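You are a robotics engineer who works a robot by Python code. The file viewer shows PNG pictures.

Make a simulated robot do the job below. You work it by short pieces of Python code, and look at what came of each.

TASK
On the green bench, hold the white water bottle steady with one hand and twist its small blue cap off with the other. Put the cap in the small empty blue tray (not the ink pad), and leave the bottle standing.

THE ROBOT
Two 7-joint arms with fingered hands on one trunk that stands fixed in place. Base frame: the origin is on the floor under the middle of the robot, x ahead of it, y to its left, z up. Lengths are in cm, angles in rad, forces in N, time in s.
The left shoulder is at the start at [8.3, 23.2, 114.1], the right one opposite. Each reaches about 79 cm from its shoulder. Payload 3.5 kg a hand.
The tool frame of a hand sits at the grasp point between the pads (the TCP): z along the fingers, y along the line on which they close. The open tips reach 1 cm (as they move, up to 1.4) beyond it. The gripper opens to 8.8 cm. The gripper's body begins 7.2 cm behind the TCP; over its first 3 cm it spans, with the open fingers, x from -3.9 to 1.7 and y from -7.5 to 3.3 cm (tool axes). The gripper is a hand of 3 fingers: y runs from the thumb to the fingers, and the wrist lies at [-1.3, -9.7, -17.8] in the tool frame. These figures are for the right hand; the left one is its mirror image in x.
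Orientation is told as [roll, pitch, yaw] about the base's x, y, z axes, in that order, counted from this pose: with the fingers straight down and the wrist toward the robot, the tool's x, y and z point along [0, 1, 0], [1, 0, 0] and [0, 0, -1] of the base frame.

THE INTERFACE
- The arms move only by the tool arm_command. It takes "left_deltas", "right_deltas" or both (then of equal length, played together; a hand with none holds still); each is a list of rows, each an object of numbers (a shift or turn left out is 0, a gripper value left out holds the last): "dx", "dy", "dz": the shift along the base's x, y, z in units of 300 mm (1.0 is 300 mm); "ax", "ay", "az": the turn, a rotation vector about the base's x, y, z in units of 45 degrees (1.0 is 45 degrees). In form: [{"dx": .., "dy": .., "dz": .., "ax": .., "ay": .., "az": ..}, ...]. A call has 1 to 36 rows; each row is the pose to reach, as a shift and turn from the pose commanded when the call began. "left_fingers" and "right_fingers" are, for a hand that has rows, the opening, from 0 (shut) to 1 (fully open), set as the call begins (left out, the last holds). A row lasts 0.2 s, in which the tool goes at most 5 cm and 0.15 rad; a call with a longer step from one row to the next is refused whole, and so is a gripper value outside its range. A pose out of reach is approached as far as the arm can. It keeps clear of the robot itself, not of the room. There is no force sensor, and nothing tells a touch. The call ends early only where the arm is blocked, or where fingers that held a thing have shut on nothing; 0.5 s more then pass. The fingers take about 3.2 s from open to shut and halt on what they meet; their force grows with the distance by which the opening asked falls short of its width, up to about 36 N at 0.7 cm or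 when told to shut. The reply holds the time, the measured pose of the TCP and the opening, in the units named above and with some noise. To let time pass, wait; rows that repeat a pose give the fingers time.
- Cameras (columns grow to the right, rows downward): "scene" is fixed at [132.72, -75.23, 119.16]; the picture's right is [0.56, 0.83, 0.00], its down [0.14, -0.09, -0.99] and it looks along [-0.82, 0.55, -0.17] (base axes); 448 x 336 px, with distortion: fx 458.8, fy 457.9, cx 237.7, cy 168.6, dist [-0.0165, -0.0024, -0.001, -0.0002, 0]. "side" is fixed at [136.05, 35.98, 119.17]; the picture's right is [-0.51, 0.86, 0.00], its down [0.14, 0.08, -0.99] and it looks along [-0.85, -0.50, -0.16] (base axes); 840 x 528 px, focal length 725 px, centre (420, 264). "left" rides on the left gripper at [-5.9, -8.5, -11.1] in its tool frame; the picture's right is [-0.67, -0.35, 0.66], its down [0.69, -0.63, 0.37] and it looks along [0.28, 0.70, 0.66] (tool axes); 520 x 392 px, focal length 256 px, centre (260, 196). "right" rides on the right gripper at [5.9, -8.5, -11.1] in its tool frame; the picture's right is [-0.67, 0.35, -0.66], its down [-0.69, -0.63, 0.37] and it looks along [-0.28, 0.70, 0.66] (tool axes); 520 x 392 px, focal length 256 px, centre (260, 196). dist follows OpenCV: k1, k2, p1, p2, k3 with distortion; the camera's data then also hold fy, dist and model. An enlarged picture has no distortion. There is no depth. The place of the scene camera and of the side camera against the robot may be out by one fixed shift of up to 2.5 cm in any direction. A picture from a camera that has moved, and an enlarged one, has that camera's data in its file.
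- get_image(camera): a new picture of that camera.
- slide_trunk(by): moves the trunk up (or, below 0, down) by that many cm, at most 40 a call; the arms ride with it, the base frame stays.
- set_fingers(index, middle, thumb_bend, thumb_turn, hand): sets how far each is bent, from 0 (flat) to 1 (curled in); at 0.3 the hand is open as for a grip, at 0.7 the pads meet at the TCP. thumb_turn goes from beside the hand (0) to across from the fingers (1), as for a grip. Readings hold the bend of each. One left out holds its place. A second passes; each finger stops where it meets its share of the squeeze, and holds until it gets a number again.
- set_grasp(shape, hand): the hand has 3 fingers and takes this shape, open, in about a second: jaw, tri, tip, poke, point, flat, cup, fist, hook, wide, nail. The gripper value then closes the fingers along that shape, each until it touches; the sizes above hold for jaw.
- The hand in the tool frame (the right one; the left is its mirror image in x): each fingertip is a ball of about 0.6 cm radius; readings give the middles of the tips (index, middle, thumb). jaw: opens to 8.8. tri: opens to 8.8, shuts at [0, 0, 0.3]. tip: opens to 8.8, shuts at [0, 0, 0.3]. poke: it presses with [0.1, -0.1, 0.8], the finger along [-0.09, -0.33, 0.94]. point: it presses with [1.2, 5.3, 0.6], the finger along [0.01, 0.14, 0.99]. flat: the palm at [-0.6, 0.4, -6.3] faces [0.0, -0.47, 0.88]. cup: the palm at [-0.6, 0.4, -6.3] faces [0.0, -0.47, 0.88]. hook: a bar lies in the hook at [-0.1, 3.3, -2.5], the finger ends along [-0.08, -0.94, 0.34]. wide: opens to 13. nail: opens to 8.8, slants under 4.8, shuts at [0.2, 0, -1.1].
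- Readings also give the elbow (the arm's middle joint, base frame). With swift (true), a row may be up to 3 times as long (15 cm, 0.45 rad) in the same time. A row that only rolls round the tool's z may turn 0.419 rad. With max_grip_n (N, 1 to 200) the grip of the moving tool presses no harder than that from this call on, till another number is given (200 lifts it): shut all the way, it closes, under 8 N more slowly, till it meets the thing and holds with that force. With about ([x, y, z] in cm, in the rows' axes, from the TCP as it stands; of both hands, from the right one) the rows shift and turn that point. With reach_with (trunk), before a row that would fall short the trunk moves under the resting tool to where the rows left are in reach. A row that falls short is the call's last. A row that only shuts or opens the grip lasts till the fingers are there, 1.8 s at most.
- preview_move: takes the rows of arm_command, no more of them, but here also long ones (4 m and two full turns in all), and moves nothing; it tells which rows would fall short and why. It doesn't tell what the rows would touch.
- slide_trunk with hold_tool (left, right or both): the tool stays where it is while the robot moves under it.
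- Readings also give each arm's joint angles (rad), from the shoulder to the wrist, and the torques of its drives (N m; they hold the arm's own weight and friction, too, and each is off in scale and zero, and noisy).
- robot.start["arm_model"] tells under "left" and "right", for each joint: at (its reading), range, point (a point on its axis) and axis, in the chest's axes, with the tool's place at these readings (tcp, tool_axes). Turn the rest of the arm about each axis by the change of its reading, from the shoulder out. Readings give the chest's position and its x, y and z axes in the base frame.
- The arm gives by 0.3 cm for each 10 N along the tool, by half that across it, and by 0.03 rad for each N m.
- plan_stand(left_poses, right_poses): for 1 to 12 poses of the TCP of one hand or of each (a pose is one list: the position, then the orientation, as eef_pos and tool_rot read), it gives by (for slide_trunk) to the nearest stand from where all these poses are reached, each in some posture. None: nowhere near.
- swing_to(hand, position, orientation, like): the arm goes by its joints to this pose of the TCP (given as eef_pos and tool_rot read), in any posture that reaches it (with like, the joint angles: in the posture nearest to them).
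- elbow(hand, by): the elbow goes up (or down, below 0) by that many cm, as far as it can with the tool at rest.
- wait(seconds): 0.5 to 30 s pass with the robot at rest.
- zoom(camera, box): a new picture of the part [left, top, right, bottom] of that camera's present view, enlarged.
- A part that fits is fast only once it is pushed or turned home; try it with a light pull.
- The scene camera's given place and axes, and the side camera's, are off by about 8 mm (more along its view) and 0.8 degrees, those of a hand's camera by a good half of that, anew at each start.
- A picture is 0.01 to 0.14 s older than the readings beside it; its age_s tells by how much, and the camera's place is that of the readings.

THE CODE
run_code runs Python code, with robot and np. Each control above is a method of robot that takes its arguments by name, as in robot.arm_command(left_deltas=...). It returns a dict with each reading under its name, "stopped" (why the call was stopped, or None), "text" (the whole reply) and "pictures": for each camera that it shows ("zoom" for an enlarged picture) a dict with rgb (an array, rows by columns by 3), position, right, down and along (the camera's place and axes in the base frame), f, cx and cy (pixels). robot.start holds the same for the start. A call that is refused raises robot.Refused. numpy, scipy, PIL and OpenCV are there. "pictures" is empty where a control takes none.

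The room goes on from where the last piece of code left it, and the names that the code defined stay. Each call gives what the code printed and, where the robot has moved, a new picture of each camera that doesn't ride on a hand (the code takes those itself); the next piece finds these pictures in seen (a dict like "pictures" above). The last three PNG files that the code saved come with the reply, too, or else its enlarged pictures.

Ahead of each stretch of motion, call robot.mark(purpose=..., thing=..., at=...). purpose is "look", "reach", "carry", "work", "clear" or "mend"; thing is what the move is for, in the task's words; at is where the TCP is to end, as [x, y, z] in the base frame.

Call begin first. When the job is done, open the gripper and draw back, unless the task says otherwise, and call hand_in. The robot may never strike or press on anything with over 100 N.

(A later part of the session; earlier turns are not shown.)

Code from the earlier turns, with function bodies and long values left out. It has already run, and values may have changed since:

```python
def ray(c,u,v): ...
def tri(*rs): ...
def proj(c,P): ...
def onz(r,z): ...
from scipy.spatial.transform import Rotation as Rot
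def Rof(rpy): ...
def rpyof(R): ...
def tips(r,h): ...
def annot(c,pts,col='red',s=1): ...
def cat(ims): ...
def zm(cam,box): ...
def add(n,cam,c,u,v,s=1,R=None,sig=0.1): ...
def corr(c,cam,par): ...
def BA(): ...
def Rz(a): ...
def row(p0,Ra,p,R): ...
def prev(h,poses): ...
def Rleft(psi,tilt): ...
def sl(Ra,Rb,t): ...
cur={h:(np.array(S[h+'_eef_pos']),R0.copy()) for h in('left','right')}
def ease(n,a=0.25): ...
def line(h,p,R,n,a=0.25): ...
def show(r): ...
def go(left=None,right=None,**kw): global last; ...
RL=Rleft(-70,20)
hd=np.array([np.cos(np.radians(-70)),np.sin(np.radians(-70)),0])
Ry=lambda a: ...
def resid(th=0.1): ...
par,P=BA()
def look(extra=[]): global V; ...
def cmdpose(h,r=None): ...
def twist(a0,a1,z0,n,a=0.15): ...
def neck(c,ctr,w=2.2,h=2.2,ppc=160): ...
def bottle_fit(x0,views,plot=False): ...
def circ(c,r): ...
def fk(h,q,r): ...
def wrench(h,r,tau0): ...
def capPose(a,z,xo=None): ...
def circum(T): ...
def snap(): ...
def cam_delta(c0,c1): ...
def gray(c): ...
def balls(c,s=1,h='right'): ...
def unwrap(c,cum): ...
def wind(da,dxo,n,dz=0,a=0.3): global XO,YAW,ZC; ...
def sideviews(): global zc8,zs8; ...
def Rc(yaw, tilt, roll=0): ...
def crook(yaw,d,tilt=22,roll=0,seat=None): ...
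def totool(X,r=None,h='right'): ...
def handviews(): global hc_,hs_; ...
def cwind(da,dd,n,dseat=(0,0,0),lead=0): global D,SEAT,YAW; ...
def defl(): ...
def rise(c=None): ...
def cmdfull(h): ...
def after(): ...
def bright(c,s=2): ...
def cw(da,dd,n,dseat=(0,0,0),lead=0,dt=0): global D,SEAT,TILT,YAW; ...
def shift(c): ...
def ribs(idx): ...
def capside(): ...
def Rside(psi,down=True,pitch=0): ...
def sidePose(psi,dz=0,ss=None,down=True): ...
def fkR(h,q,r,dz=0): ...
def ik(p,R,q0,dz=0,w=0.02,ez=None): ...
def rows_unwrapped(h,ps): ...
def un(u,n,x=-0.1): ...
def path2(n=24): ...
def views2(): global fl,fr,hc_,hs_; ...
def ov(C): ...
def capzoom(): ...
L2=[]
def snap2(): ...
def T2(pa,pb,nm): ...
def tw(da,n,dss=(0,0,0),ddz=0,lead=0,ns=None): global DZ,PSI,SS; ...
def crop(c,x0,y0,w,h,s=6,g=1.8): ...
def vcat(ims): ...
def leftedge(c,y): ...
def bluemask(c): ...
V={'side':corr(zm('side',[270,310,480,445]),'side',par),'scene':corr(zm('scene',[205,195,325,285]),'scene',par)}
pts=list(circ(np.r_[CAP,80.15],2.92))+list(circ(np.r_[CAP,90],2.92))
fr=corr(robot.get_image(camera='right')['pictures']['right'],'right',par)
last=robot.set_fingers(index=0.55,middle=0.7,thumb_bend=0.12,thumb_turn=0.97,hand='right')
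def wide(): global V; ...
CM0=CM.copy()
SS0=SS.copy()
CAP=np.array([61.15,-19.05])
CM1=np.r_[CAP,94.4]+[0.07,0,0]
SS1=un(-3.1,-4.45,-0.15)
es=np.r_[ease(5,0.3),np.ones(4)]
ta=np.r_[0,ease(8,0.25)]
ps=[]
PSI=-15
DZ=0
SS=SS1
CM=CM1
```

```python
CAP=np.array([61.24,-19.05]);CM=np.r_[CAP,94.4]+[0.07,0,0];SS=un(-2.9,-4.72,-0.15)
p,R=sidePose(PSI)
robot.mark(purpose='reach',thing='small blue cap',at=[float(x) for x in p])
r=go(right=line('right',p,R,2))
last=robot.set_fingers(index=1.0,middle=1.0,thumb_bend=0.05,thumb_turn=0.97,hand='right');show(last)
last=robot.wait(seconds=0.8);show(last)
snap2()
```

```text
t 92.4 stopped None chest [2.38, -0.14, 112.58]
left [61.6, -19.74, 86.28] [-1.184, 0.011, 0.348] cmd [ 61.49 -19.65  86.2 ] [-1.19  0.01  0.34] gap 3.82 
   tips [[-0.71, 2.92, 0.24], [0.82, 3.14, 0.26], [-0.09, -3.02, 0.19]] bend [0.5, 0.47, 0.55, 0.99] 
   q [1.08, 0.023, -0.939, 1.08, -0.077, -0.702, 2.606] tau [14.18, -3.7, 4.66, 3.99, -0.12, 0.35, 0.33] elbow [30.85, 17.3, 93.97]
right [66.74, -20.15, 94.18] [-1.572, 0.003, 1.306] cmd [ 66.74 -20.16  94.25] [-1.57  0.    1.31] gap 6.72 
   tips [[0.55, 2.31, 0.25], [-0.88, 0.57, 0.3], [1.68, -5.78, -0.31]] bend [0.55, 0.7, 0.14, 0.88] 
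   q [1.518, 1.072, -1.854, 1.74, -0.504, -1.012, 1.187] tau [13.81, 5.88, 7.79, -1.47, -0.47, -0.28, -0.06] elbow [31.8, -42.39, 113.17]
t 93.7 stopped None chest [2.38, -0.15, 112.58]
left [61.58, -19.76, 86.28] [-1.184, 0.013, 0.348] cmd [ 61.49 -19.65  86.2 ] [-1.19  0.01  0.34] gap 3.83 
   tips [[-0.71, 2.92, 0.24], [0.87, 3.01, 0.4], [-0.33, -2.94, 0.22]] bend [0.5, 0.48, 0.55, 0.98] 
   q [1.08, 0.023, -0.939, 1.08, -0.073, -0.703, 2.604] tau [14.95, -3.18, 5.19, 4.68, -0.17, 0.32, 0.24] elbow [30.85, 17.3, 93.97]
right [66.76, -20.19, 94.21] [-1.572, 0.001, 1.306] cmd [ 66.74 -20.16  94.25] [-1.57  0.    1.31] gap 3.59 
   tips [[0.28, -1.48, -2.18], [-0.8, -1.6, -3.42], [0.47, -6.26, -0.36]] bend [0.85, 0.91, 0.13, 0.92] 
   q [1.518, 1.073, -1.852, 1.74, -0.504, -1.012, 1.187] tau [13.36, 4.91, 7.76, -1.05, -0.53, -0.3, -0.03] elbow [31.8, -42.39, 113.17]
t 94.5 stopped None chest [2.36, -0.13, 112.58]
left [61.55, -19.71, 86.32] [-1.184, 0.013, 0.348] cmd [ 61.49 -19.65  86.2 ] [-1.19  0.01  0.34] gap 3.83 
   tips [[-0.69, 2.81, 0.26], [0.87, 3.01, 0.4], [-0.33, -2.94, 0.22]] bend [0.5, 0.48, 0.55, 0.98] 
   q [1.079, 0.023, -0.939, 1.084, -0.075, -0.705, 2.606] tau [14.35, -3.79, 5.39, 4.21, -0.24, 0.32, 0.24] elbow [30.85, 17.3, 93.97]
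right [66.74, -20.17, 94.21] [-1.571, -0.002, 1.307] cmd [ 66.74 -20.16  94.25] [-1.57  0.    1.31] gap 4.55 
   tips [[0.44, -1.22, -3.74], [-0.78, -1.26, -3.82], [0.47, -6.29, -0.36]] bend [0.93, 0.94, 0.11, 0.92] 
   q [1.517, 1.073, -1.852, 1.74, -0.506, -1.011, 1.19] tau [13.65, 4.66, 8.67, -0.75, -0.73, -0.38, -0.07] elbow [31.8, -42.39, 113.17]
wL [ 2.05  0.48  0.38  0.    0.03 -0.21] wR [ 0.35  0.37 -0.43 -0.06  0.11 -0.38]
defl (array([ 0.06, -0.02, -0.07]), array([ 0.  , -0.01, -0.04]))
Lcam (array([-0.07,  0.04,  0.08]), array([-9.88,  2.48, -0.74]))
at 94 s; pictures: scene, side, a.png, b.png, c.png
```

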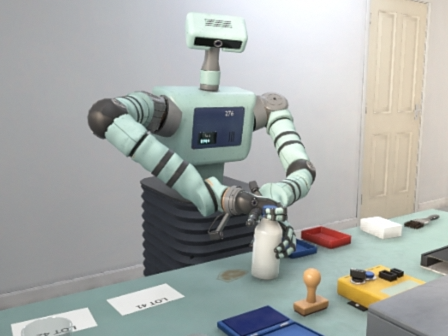

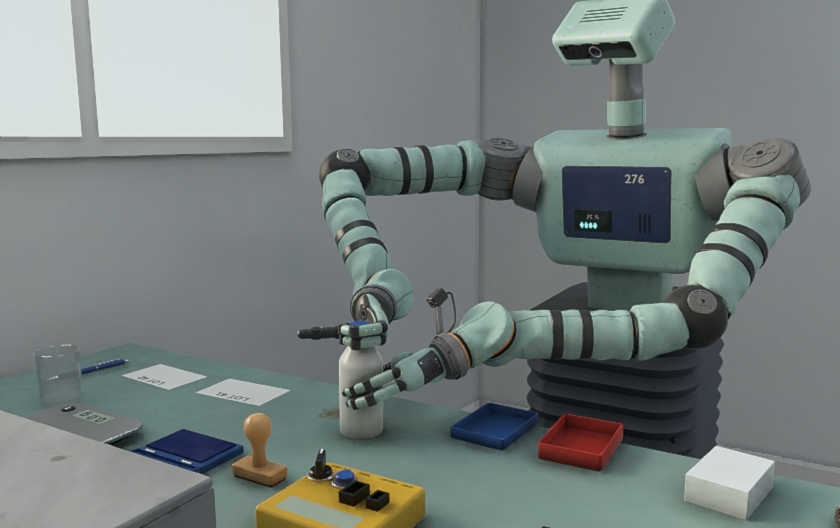

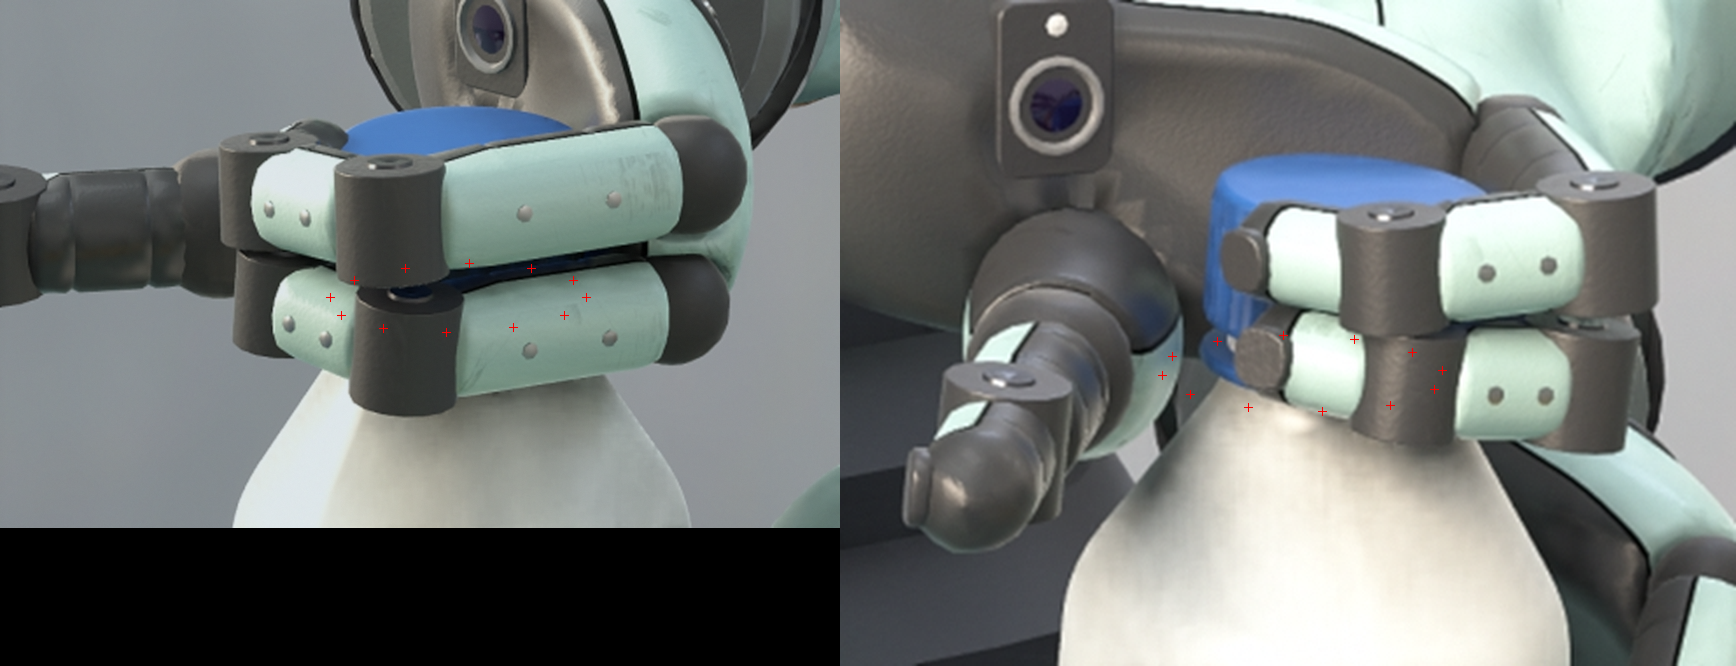

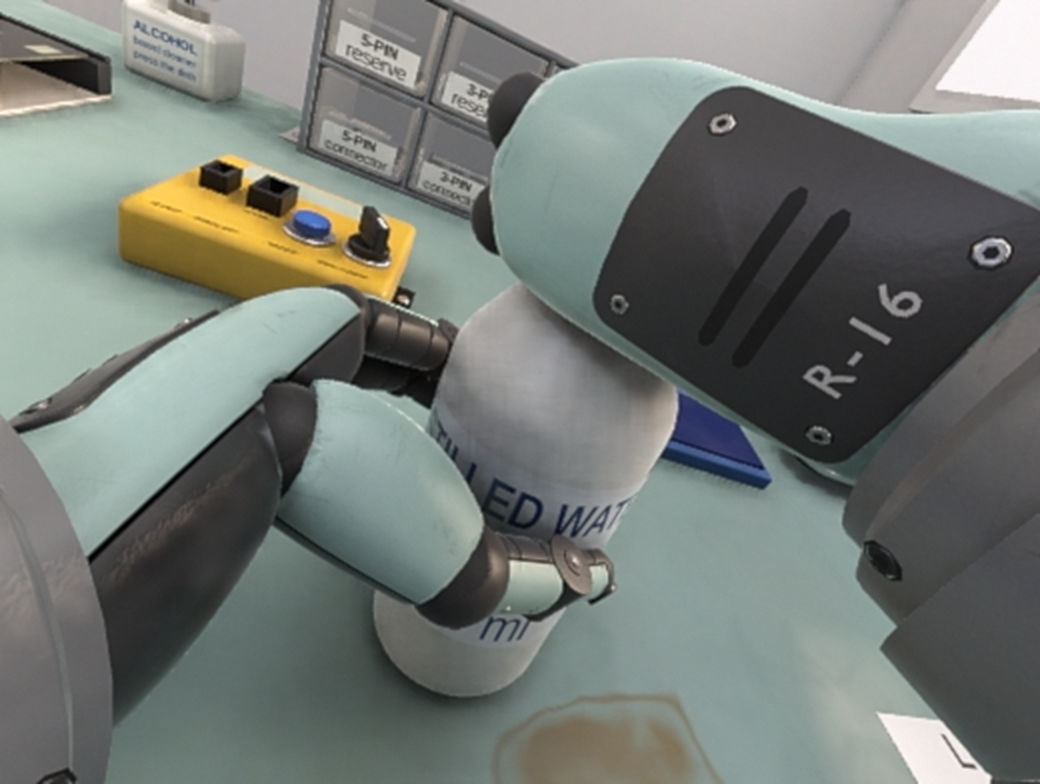

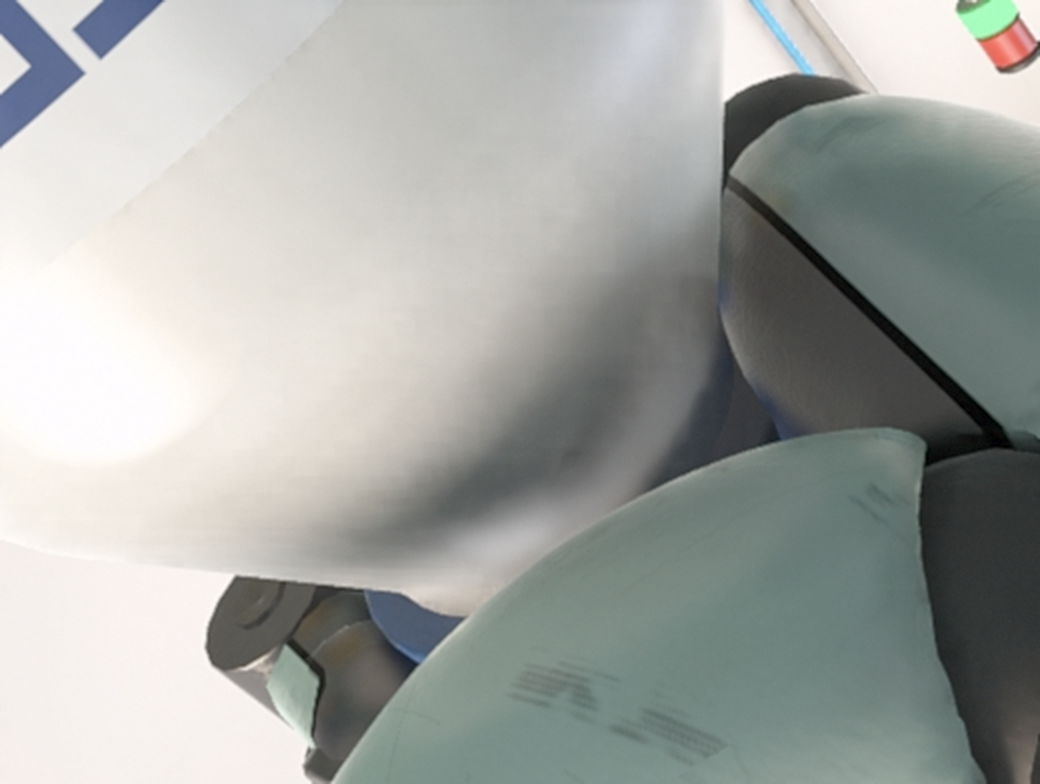

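```python
tw(16,6,dss=un(-2.3,-4.68,-0.15)-SS,lead=1,ns=4);wide()
```

```text
t 96.0 stopped None chest [2.38, -0.18, 112.58]
left [61.56, -19.89, 86.12] [-1.184, 0.008, 0.361] cmd [ 61.49 -19.65  86.2 ] [-1.19  0.01  0.34] gap 3.77 
   tips [[-0.69, 2.81, 0.26], [0.83, 3.0, 0.29], [-0.08, -2.94, 0.16]] bend [0.5, 0.48, 0.55, 0.99] 
   q [1.075, 0.014, -0.932, 1.08, -0.093, -0.717, 2.616] tau [14.38, -1.54, 6.73, 3.31, -0.3, 0.11, 0.35] elbow [30.68, 17.32, 94.15]
right [66.59, -19.25, 94.16] [-1.574, -0.004, 1.567] cmd [ 66.52 -19.13  94.25] [-1.57  0.    1.59] gap 4.72 
   tips [[0.27, -1.18, -4.01], [-0.75, -1.4, -4.17], [0.56, -6.41, -0.38]] bend [0.94, 0.96, 0.09, 0.92] 
   q [1.506, 1.114, -1.861, 1.639, -1.052, -0.806, 1.55] tau [13.6, 6.04, 6.81, -0.61, -0.56, -0.29, -0.14] elbow [30.91, -43.26, 113.49]
wL [-1.06 -2.42 -0.11  0.16 -0.12  0.23] wR [ 5.27  3.55 -1.42  0.2  -0.21 -0.27]
defl (array([ 0.13, -0.11, -0.71]), array([ 0.07, -0.12, -0.09]))
Lcam (array([ 0.08, -0.18, -0.16]), array([-8.05, -7.74, 13.23]))
1 [-0.15  0.18 -5.21] 0
at 96 s; pictures: scene, side, a.png, b.png, c.png
```

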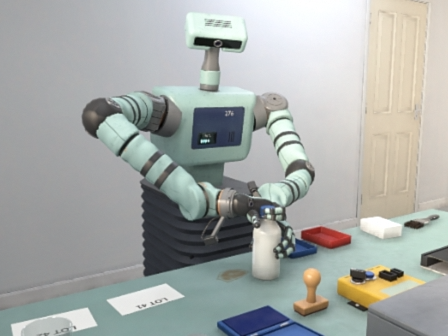

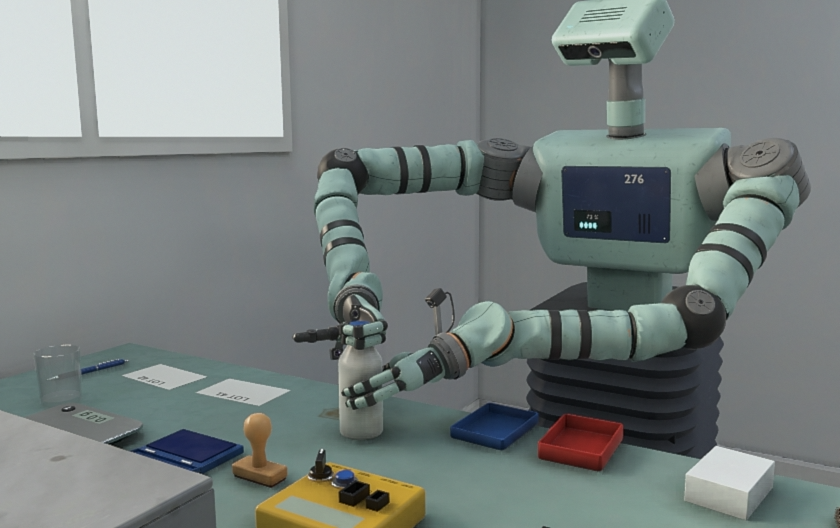

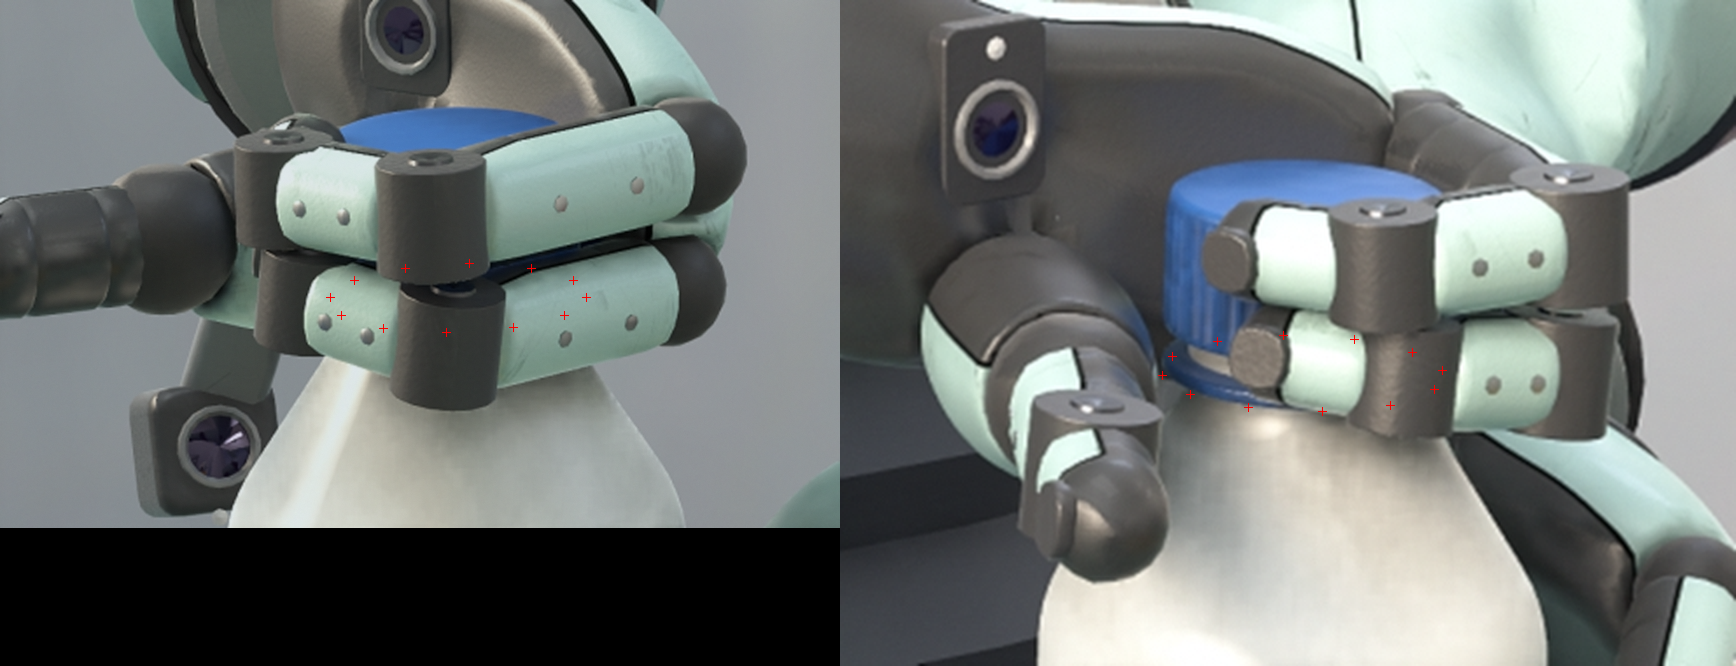

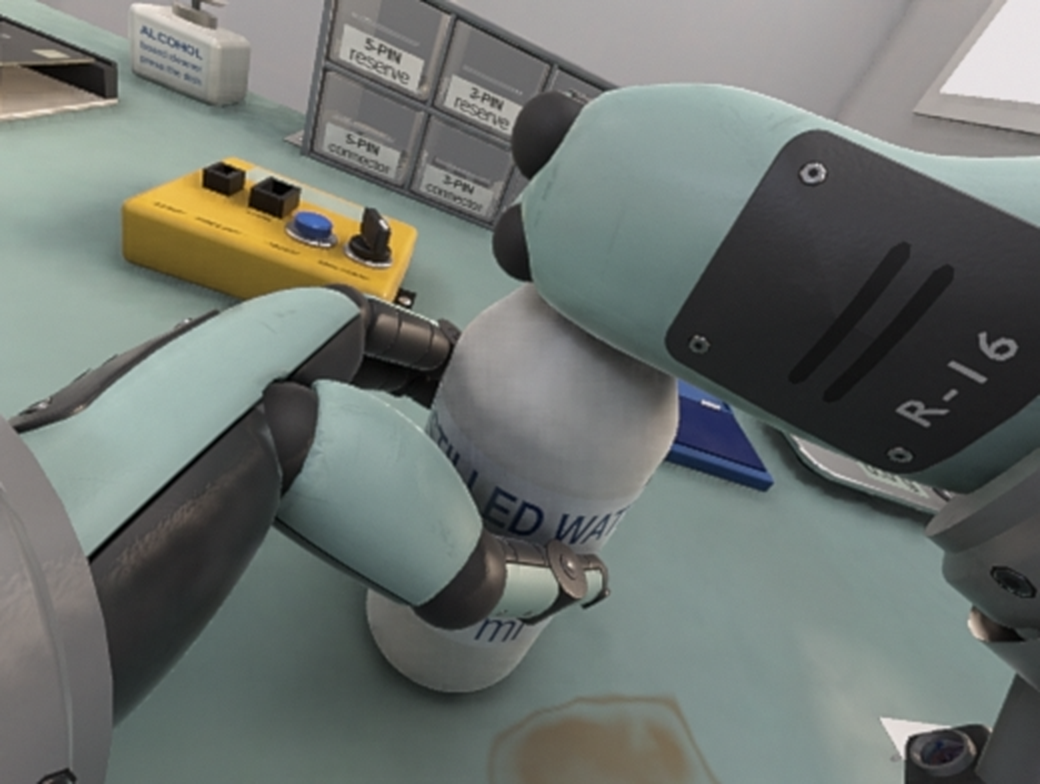

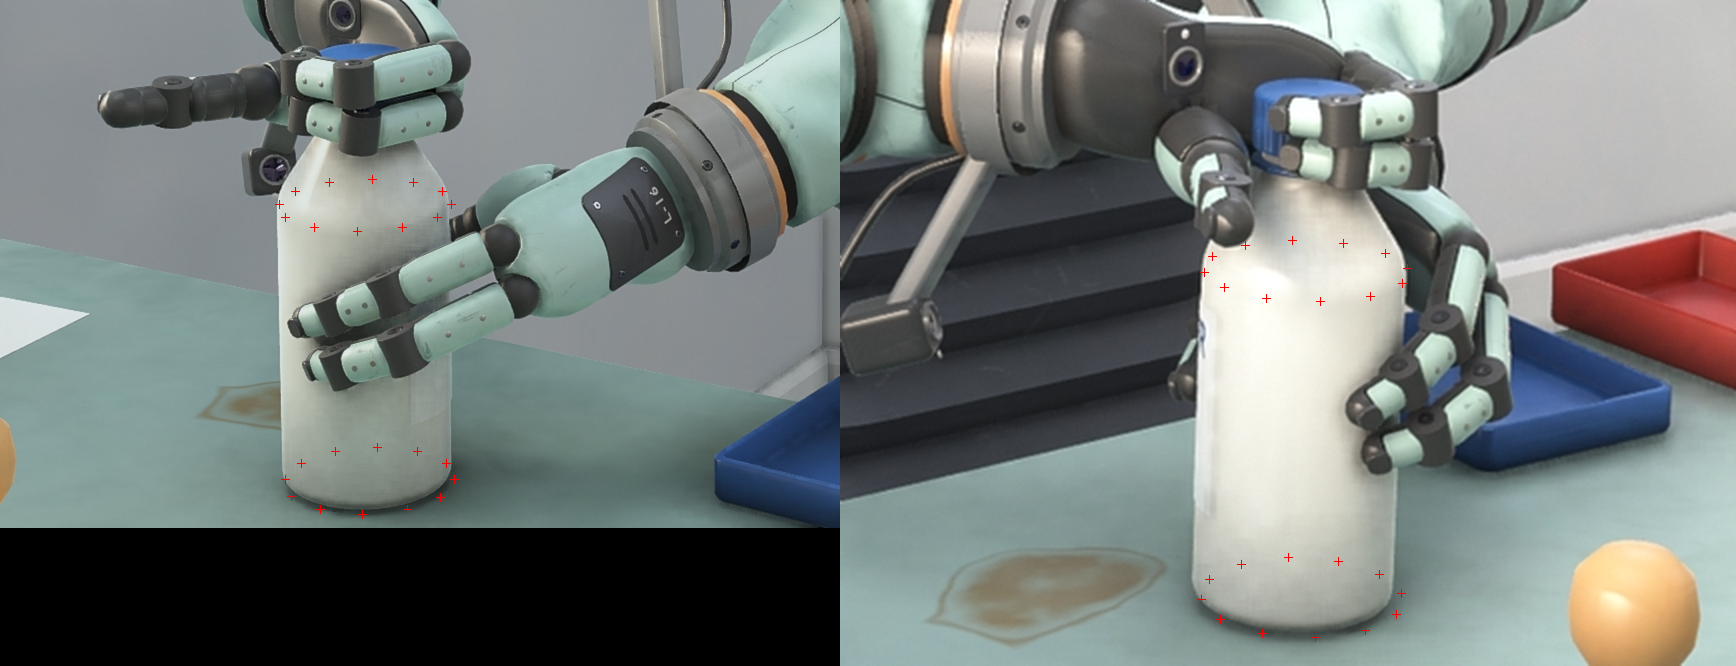

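```python
tw(14,4,dss=un(0.05,0,0));wide()
```

```text
t 97.2 stopped None chest [2.46, -0.06, 112.46]
left [61.55, -19.94, 86.12] [-1.186, 0.001, 0.365] cmd [ 61.49 -19.65  86.2 ] [-1.19  0.01  0.34] gap 3.85 
   tips [[-0.31, 2.86, 0.3], [0.91, 2.88, 0.23], [-0.08, -2.94, 0.16]] bend [0.5, 0.49, 0.55, 0.99] 
   q [1.073, 0.01, -0.929, 1.089, -0.099, -0.735, 2.618] tau [15.54, -0.84, 7.2, 2.89, -0.29, 0.13, 0.53] elbow [30.51, 16.98, 93.72]
right [66.44, -17.89, 94.12] [-1.568, -0.004, 1.811] cmd [ 66.38 -17.92  94.25] [-1.57  0.    1.83] gap 4.82 
   tips [[0.2, -1.34, -4.1], [-0.75, -1.4, -4.17], [0.49, -6.38, -0.51]] bend [0.95, 0.96, 0.08, 0.92] 
   q [1.567, 1.089, -1.962, 1.496, -1.52, -0.866, 2.066] tau [12.87, 6.51, 4.83, -1.45, -0.7, -0.51, -0.27] elbow [31.78, -42.45, 114.04]
wL [-5.46 -0.25  0.07  0.26 -0.24  0.27] wR [ 4.6   6.52  2.05 -0.22  0.51 -0.57]
defl (array([ 0.11,  0.12, -0.72]), array([ 0.06,  0.03, -0.13]))
Lcam (array([ 0.04, -0.24, -0.17]), array([ -7.08, -13.56,  20.5 ]))
15 [-0.15  0.22 -5.19] 0
at 97 s; pictures: scene, side, a.png, b.png, c.png
```

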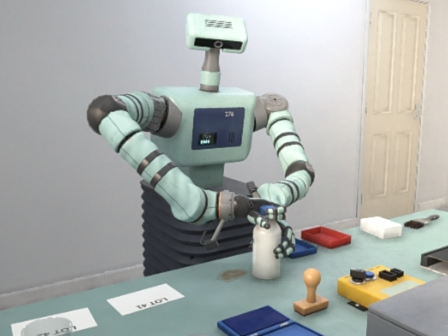

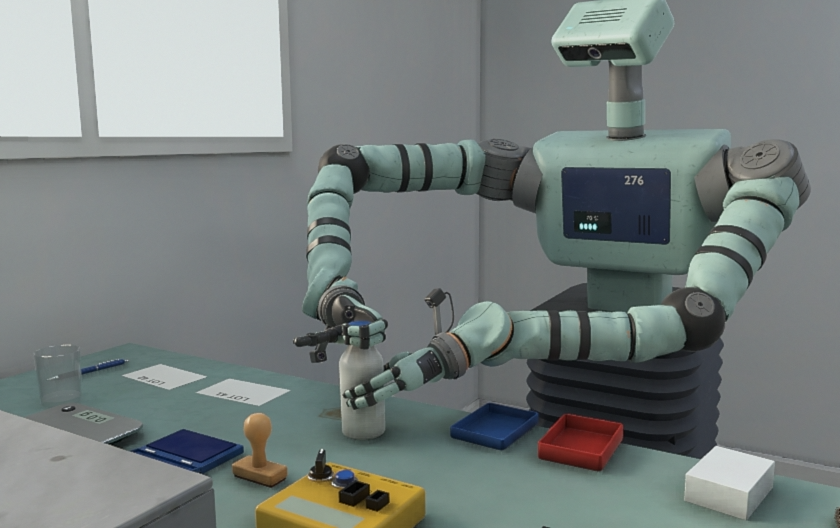

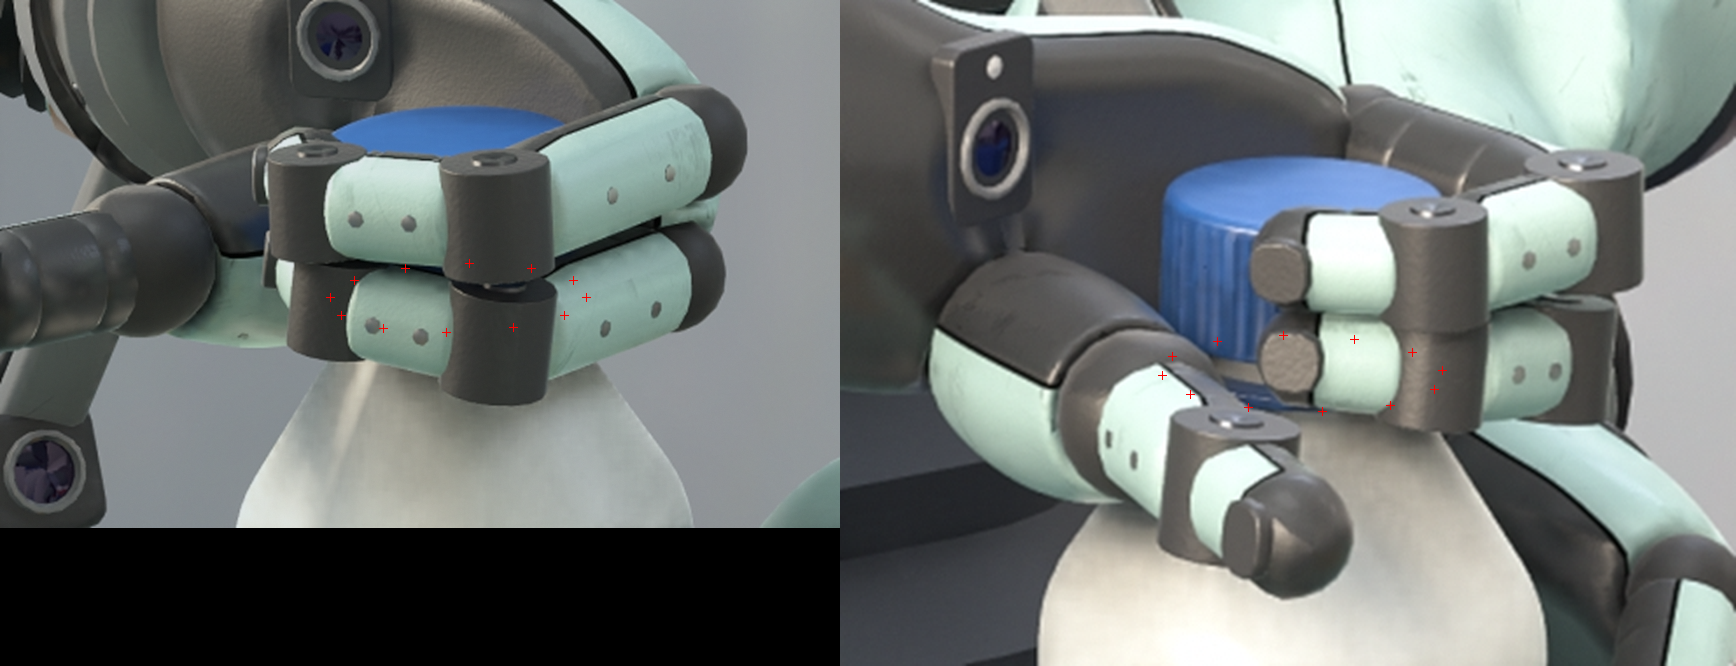

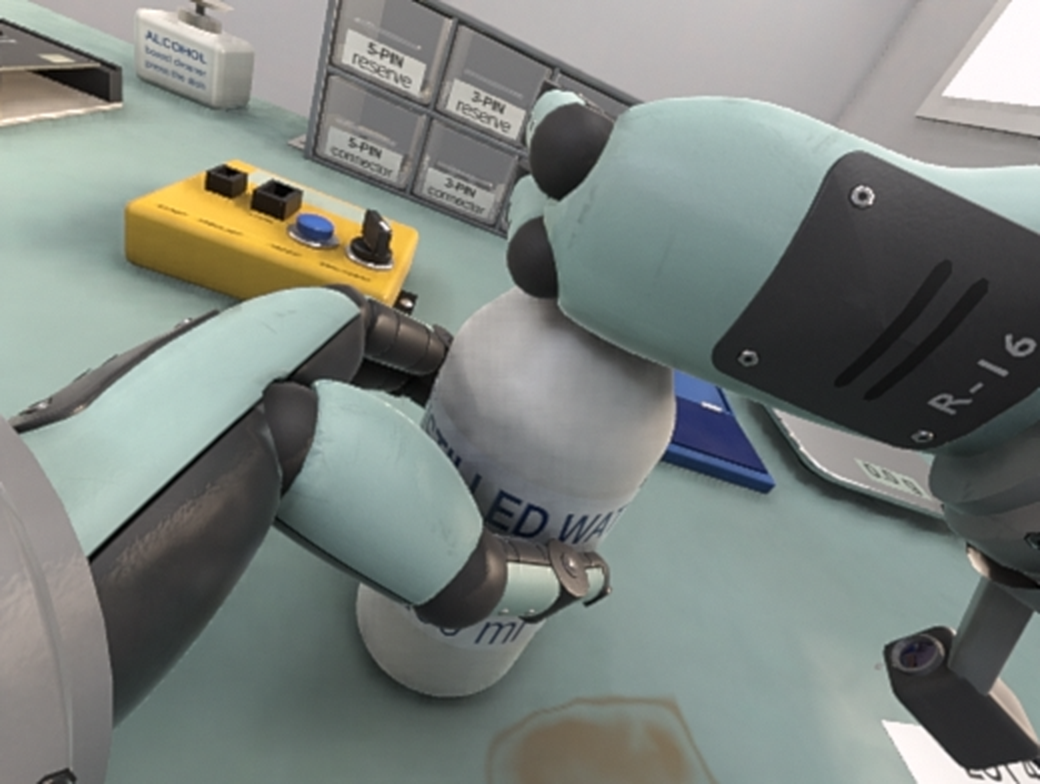

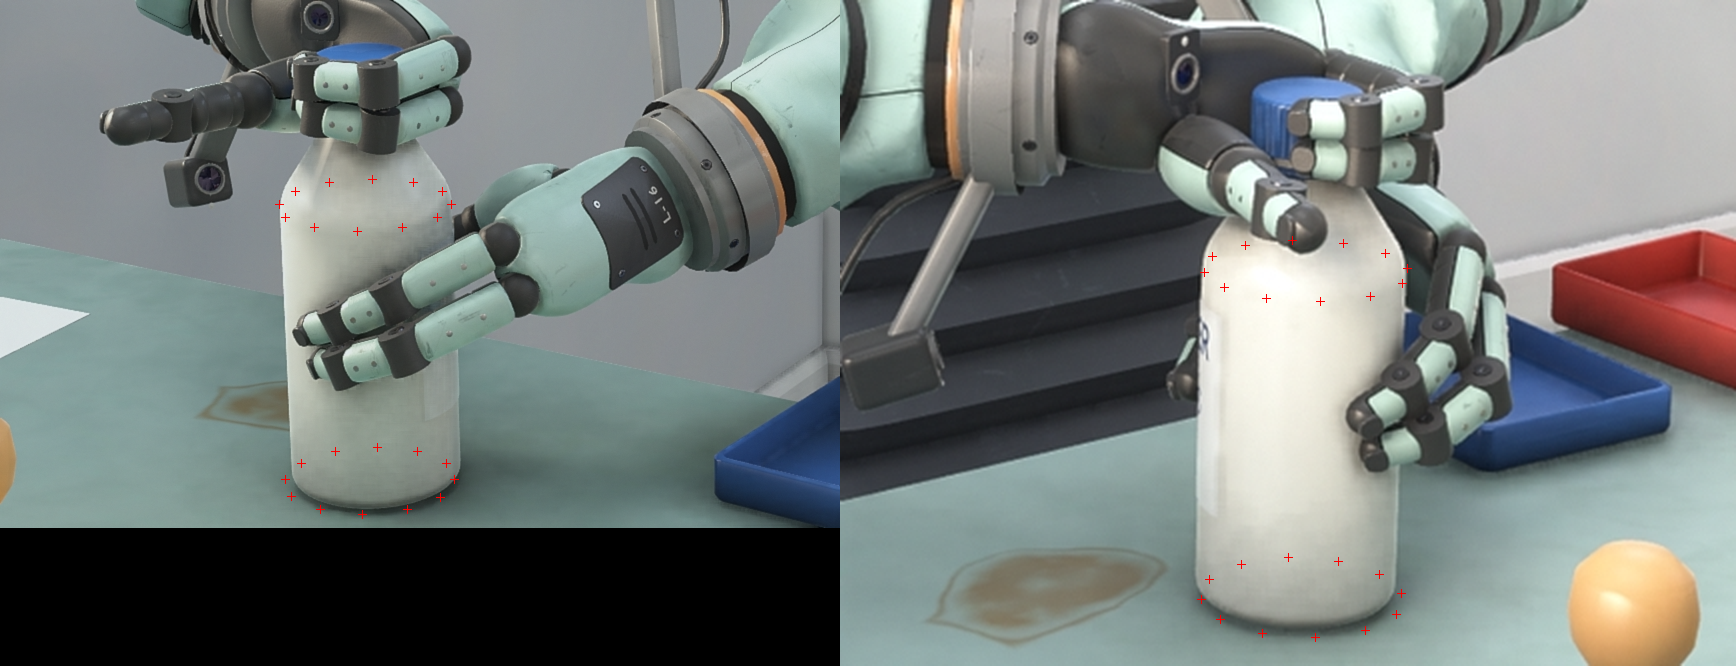

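```python
print(hd,RL)
CM0=CM.copy();CAP=np.array([61.15,-19.1]);CM1=np.r_[CAP,94.4]+[0.05,0,0]
hdv=np.array([np.cos(np.radians(-70)),np.sin(np.radians(-70)),0])
pL=np.r_[CAP,86.25]-0.3*hdv+[0,0.04,0]
n=13
eL=np.r_[np.zeros(5),ease(8,0.3)];eR=np.r_[np.zeros(5),ease(8,0.25)]
psL=[(cur['left'][0]+(pL-cur['left'][0])*t_,cur['left'][1]) for t_ in eL]
psR=[]
for t_ in eR:
    CM=CM0+(CM1-CM0)*t_;psR.append(sidePose(15+(-16-15)*t_,-0.25*min(1,2*t_)))
robot.mark(purpose='mend',thing='white water bottle',at=[float(x) for x in pL])
r=go(left=psL,right=psR,left_fingers=0.78);PSI=-16;DZ=-0.25;CM=CM1
snap2();wide()
```

```text
[ 0.34 -0.94  0.  ] [[-0.12  0.94  0.32]
 [ 0.32  0.34 -0.88]
 [-0.94  0.   -0.34]]
t 101.4 stopped None chest [2.34, -0.07, 112.41]
left [61.03, -18.88, 86.3] [-1.186, 0.016, 0.348] cmd [ 61.05 -18.78  86.25] [-1.19  0.01  0.34] gap 6.81 
   tips [[-0.56, 4.0, 0.31], [1.02, 4.03, 0.31], [0.0, -4.09, 0.29]] bend [0.39, 0.39, 0.39, 0.99] 
   q [1.056, 0.051, -0.937, 1.136, -0.056, -0.724, 2.592] tau [15.9, -3.04, 5.84, 4.4, -0.35, 0.33, 0.27] elbow [30.82, 18.26, 93.45]
right [66.28, -20.78, 94.09] [-1.564, 0.0, 1.292] cmd [ 66.13 -20.74  94.  ] [-1.57  0.    1.29] gap 4.78 
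   tips [[0.29, -1.04, -3.95], [-0.79, -1.34, -3.98], [0.49, -6.38, -0.51]] bend [0.93, 0.94, 0.06, 0.92] 
   q [1.475, 1.096, -1.801, 1.763, -0.492, -1.005, 1.141] tau [11.3, 5.46, 6.0, -0.63, -0.02, -0.06, -0.22] elbow [31.34, -43.12, 112.27]
wL [ 0.18  0.45 -1.46 -0.11 -0.15 -0.05] wR [ 4.71  2.58  2.16  0.22 -0.01  0.07]
defl (array([0.06, 0.22, 0.02]), array([ 0.15, -0.04,  0.09]))
Lcam (array([-0.64,  1.04,  0.06]), array([-9.9 ,  7.39, -9.65]))
at 101 s; pictures: scene, side, a.png, b.png, c.png
```

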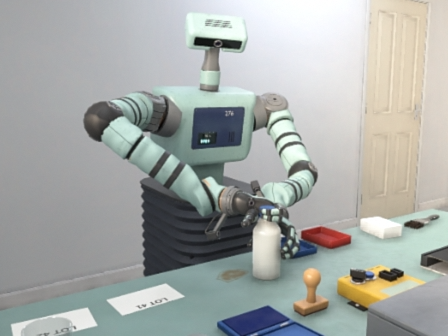

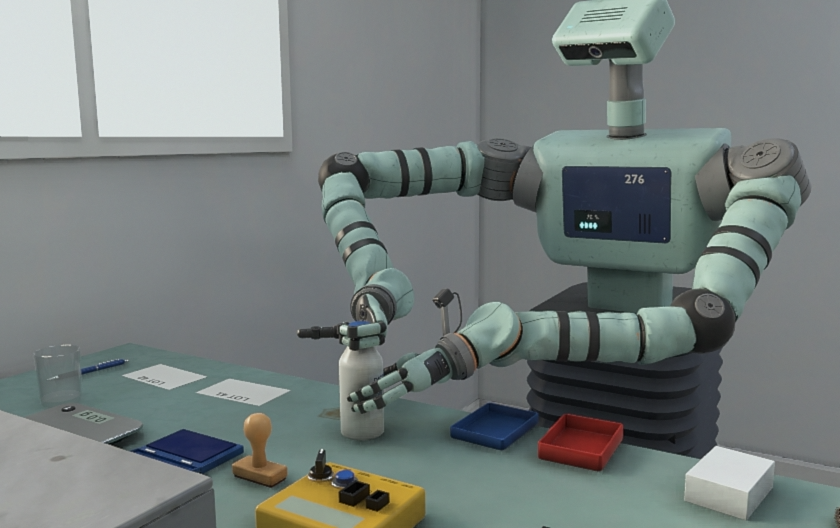

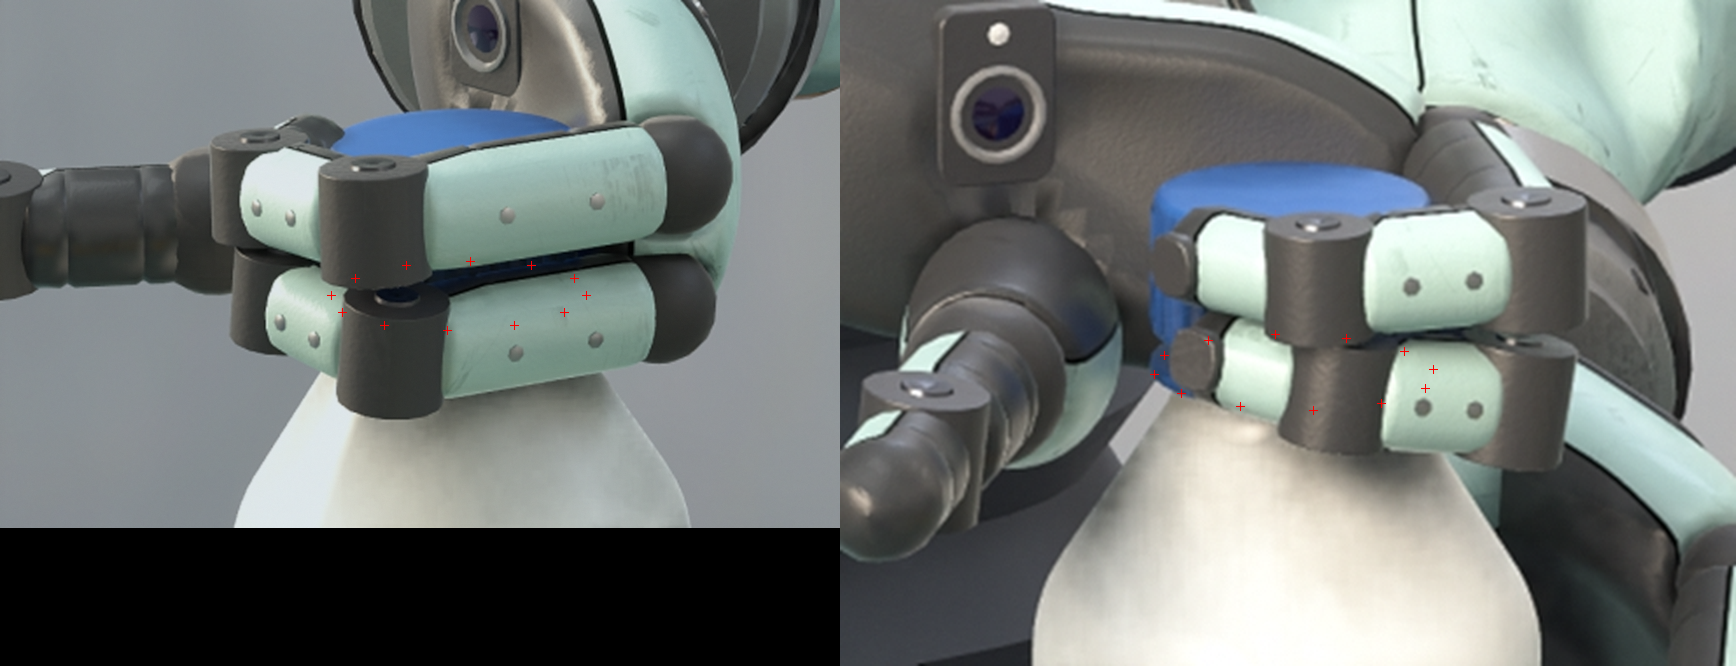

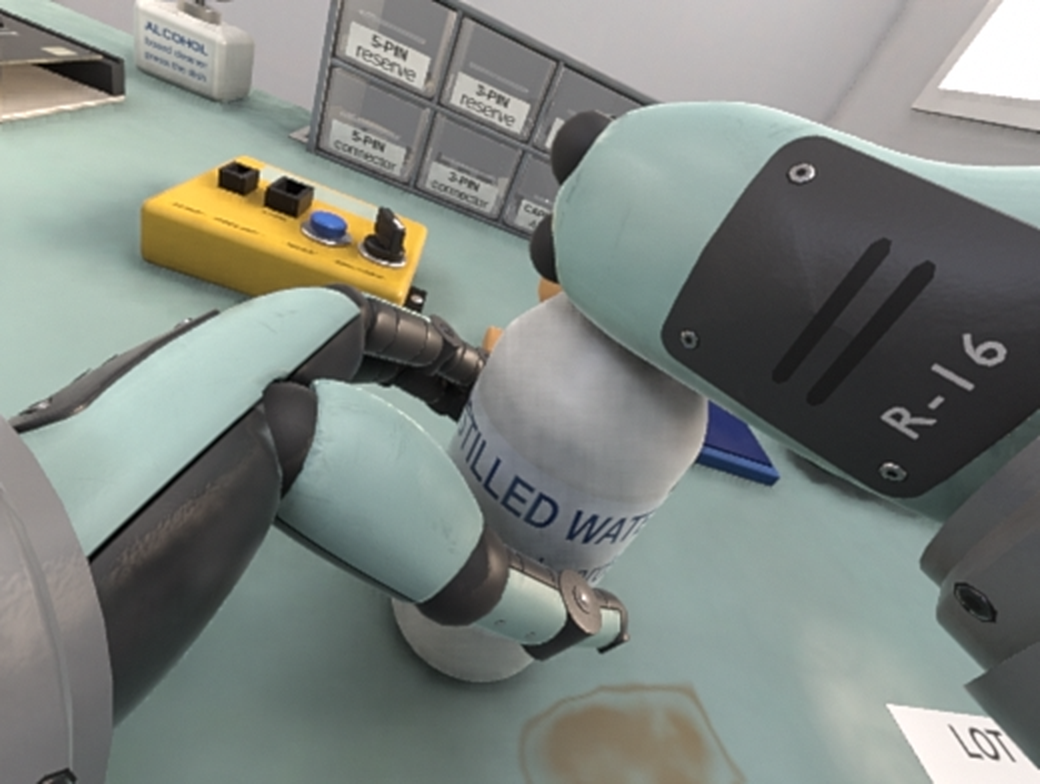

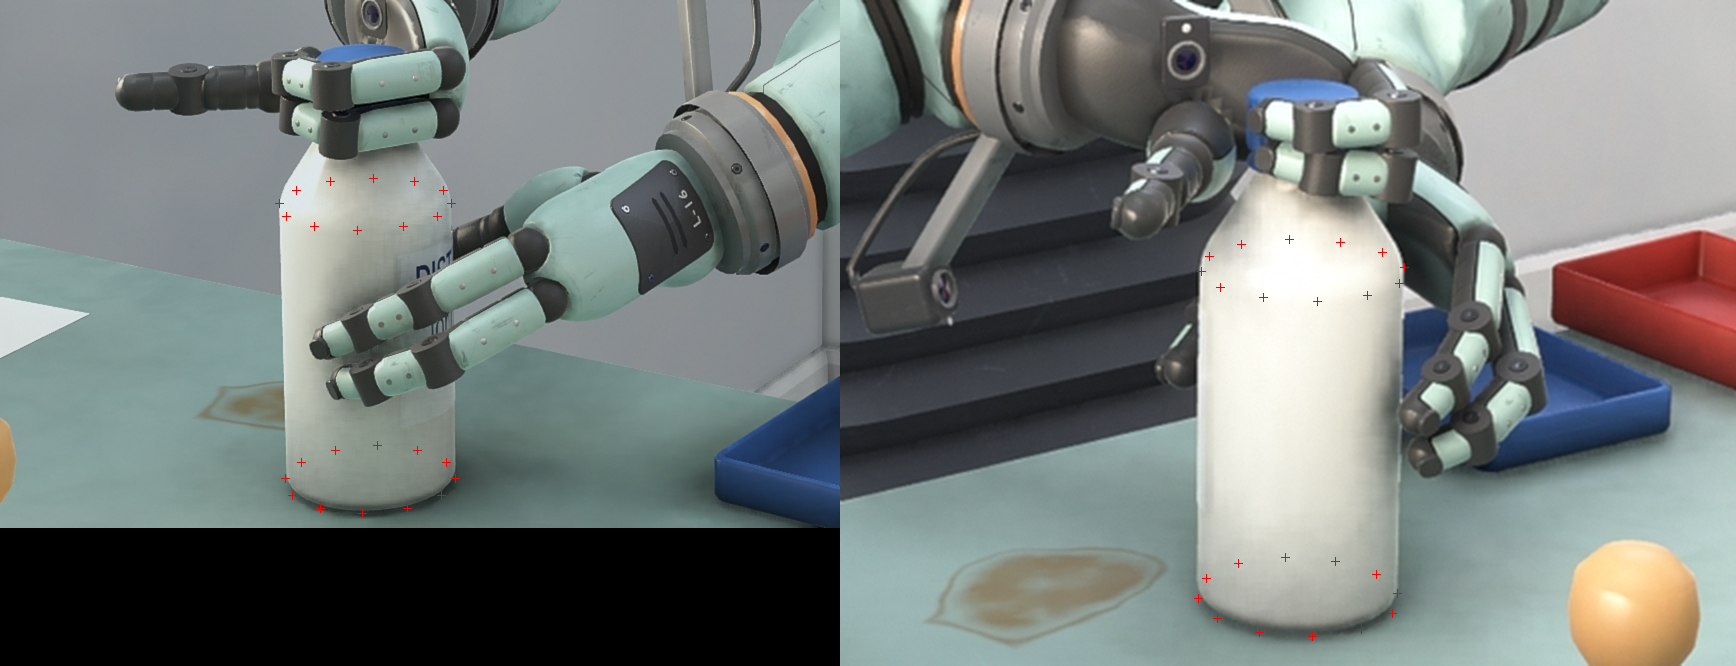

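```python
robot.mark(purpose='reach',thing='white water bottle',at=[float(x) for x in cur['left'][0]])
r=go(left=[cur['left']]*7,left_fingers=0.0)
L2old=L2;L2=[];t0=np.array(last['left_joint torques']);snap2();wide();V0=V
tw(20,6,ddz=-0.15);wide()
```

```text
t 103.7 stopped None chest [2.33, -0.08, 112.42]
left [60.9, -18.97, 86.27] [-1.186, 0.011, 0.344] cmd [ 61.05 -18.78  86.25] [-1.19  0.01  0.34] gap 3.95 
   tips [[-0.2, 3.08, 0.31], [0.9, 3.09, 0.23], [-0.02, -3.1, 0.29]] bend [0.48, 0.47, 0.55, 1.0] 
   q [1.056, 0.051, -0.937, 1.14, -0.061, -0.723, 2.592] tau [13.45, -1.98, 5.36, 3.3, -0.1, 0.13, 0.3] elbow [30.82, 18.26, 93.45]
right [66.28, -20.78, 94.1] [-1.563, -0.003, 1.289] cmd [ 66.13 -20.74  94.  ] [-1.57  0.    1.29] gap 4.81 
   tips [[0.29, -1.04, -3.95], [-0.79, -1.34, -3.98], [0.49, -6.38, -0.51]] bend [0.93, 0.94, 0.05, 0.93] 
   q [1.475, 1.094, -1.799, 1.763, -0.49, -1.005, 1.141] tau [11.77, 5.9, 5.88, -0.85, -0.1, -0.06, -0.19] elbow [31.34, -43.12, 112.27]
wL [0. 0. 0. 0. 0. 0.] wR [ 4.34  3.79  1.71  0.18 -0.06 -0.3 ]
defl (array([ 0.17,  0.22, -0.08]), array([ 0.15, -0.04,  0.1 ]))
Lcam (array([ 0., -0.,  0.]), array([-0.02, -0.02,  0.02]))
t 105.4 stopped None chest [2.3, -0.08, 112.39]
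left [60.89, -18.93, 86.22] [-1.184, 0.008, 0.363] cmd [ 61.05 -18.78  86.25] [-1.19  0.01  0.34] gap 3.82 
   tips [[-0.49, 2.98, 0.32], [1.02, 3.07, 0.28], [-0.02, -3.1, 0.29]] bend [0.48, 0.48, 0.55, 1.0] 
   q [1.049, 0.042, -0.93, 1.14, -0.075, -0.744, 2.601] tau [15.88, -1.65, 6.55, 4.5, -0.49, 0.35, 0.11] elbow [30.61, 18.27, 93.41]
right [66.38, -19.0, 93.99] [-1.563, 0.0, 1.617] cmd [ 66.39 -18.96  93.85] [-1.57  0.    1.64] gap 4.78 
   tips [[0.38, -1.28, -4.19], [-0.87, -1.39, -4.15], [0.49, -6.38, -0.51]] bend [0.95, 0.96, 0.04, 0.93] 
   q [1.489, 1.122, -1.84, 1.618, -1.18, -0.766, 1.639] tau [11.24, 5.23, 3.75, -1.15, -0.52, 0.33, -0.14] elbow [31.03, -43.6, 113.03]
wL [-1.02 -1.48 -4.78 -0.32 -0.22  0.59] wR [ 2.87  4.67  5.88 -0.09  0.47 -0.67]
defl (array([-0.02,  0.26, -0.79]), array([-0.01, -0.04,  0.14]))
Lcam (array([ 0.3 , -0.15, -0.32]), array([ 3.62, -7.36, 22.47]))
4 [-0.15  0.22 -5.19] -0.4
at 105 s; pictures: scene, side, a.png, b.png, c.png
```

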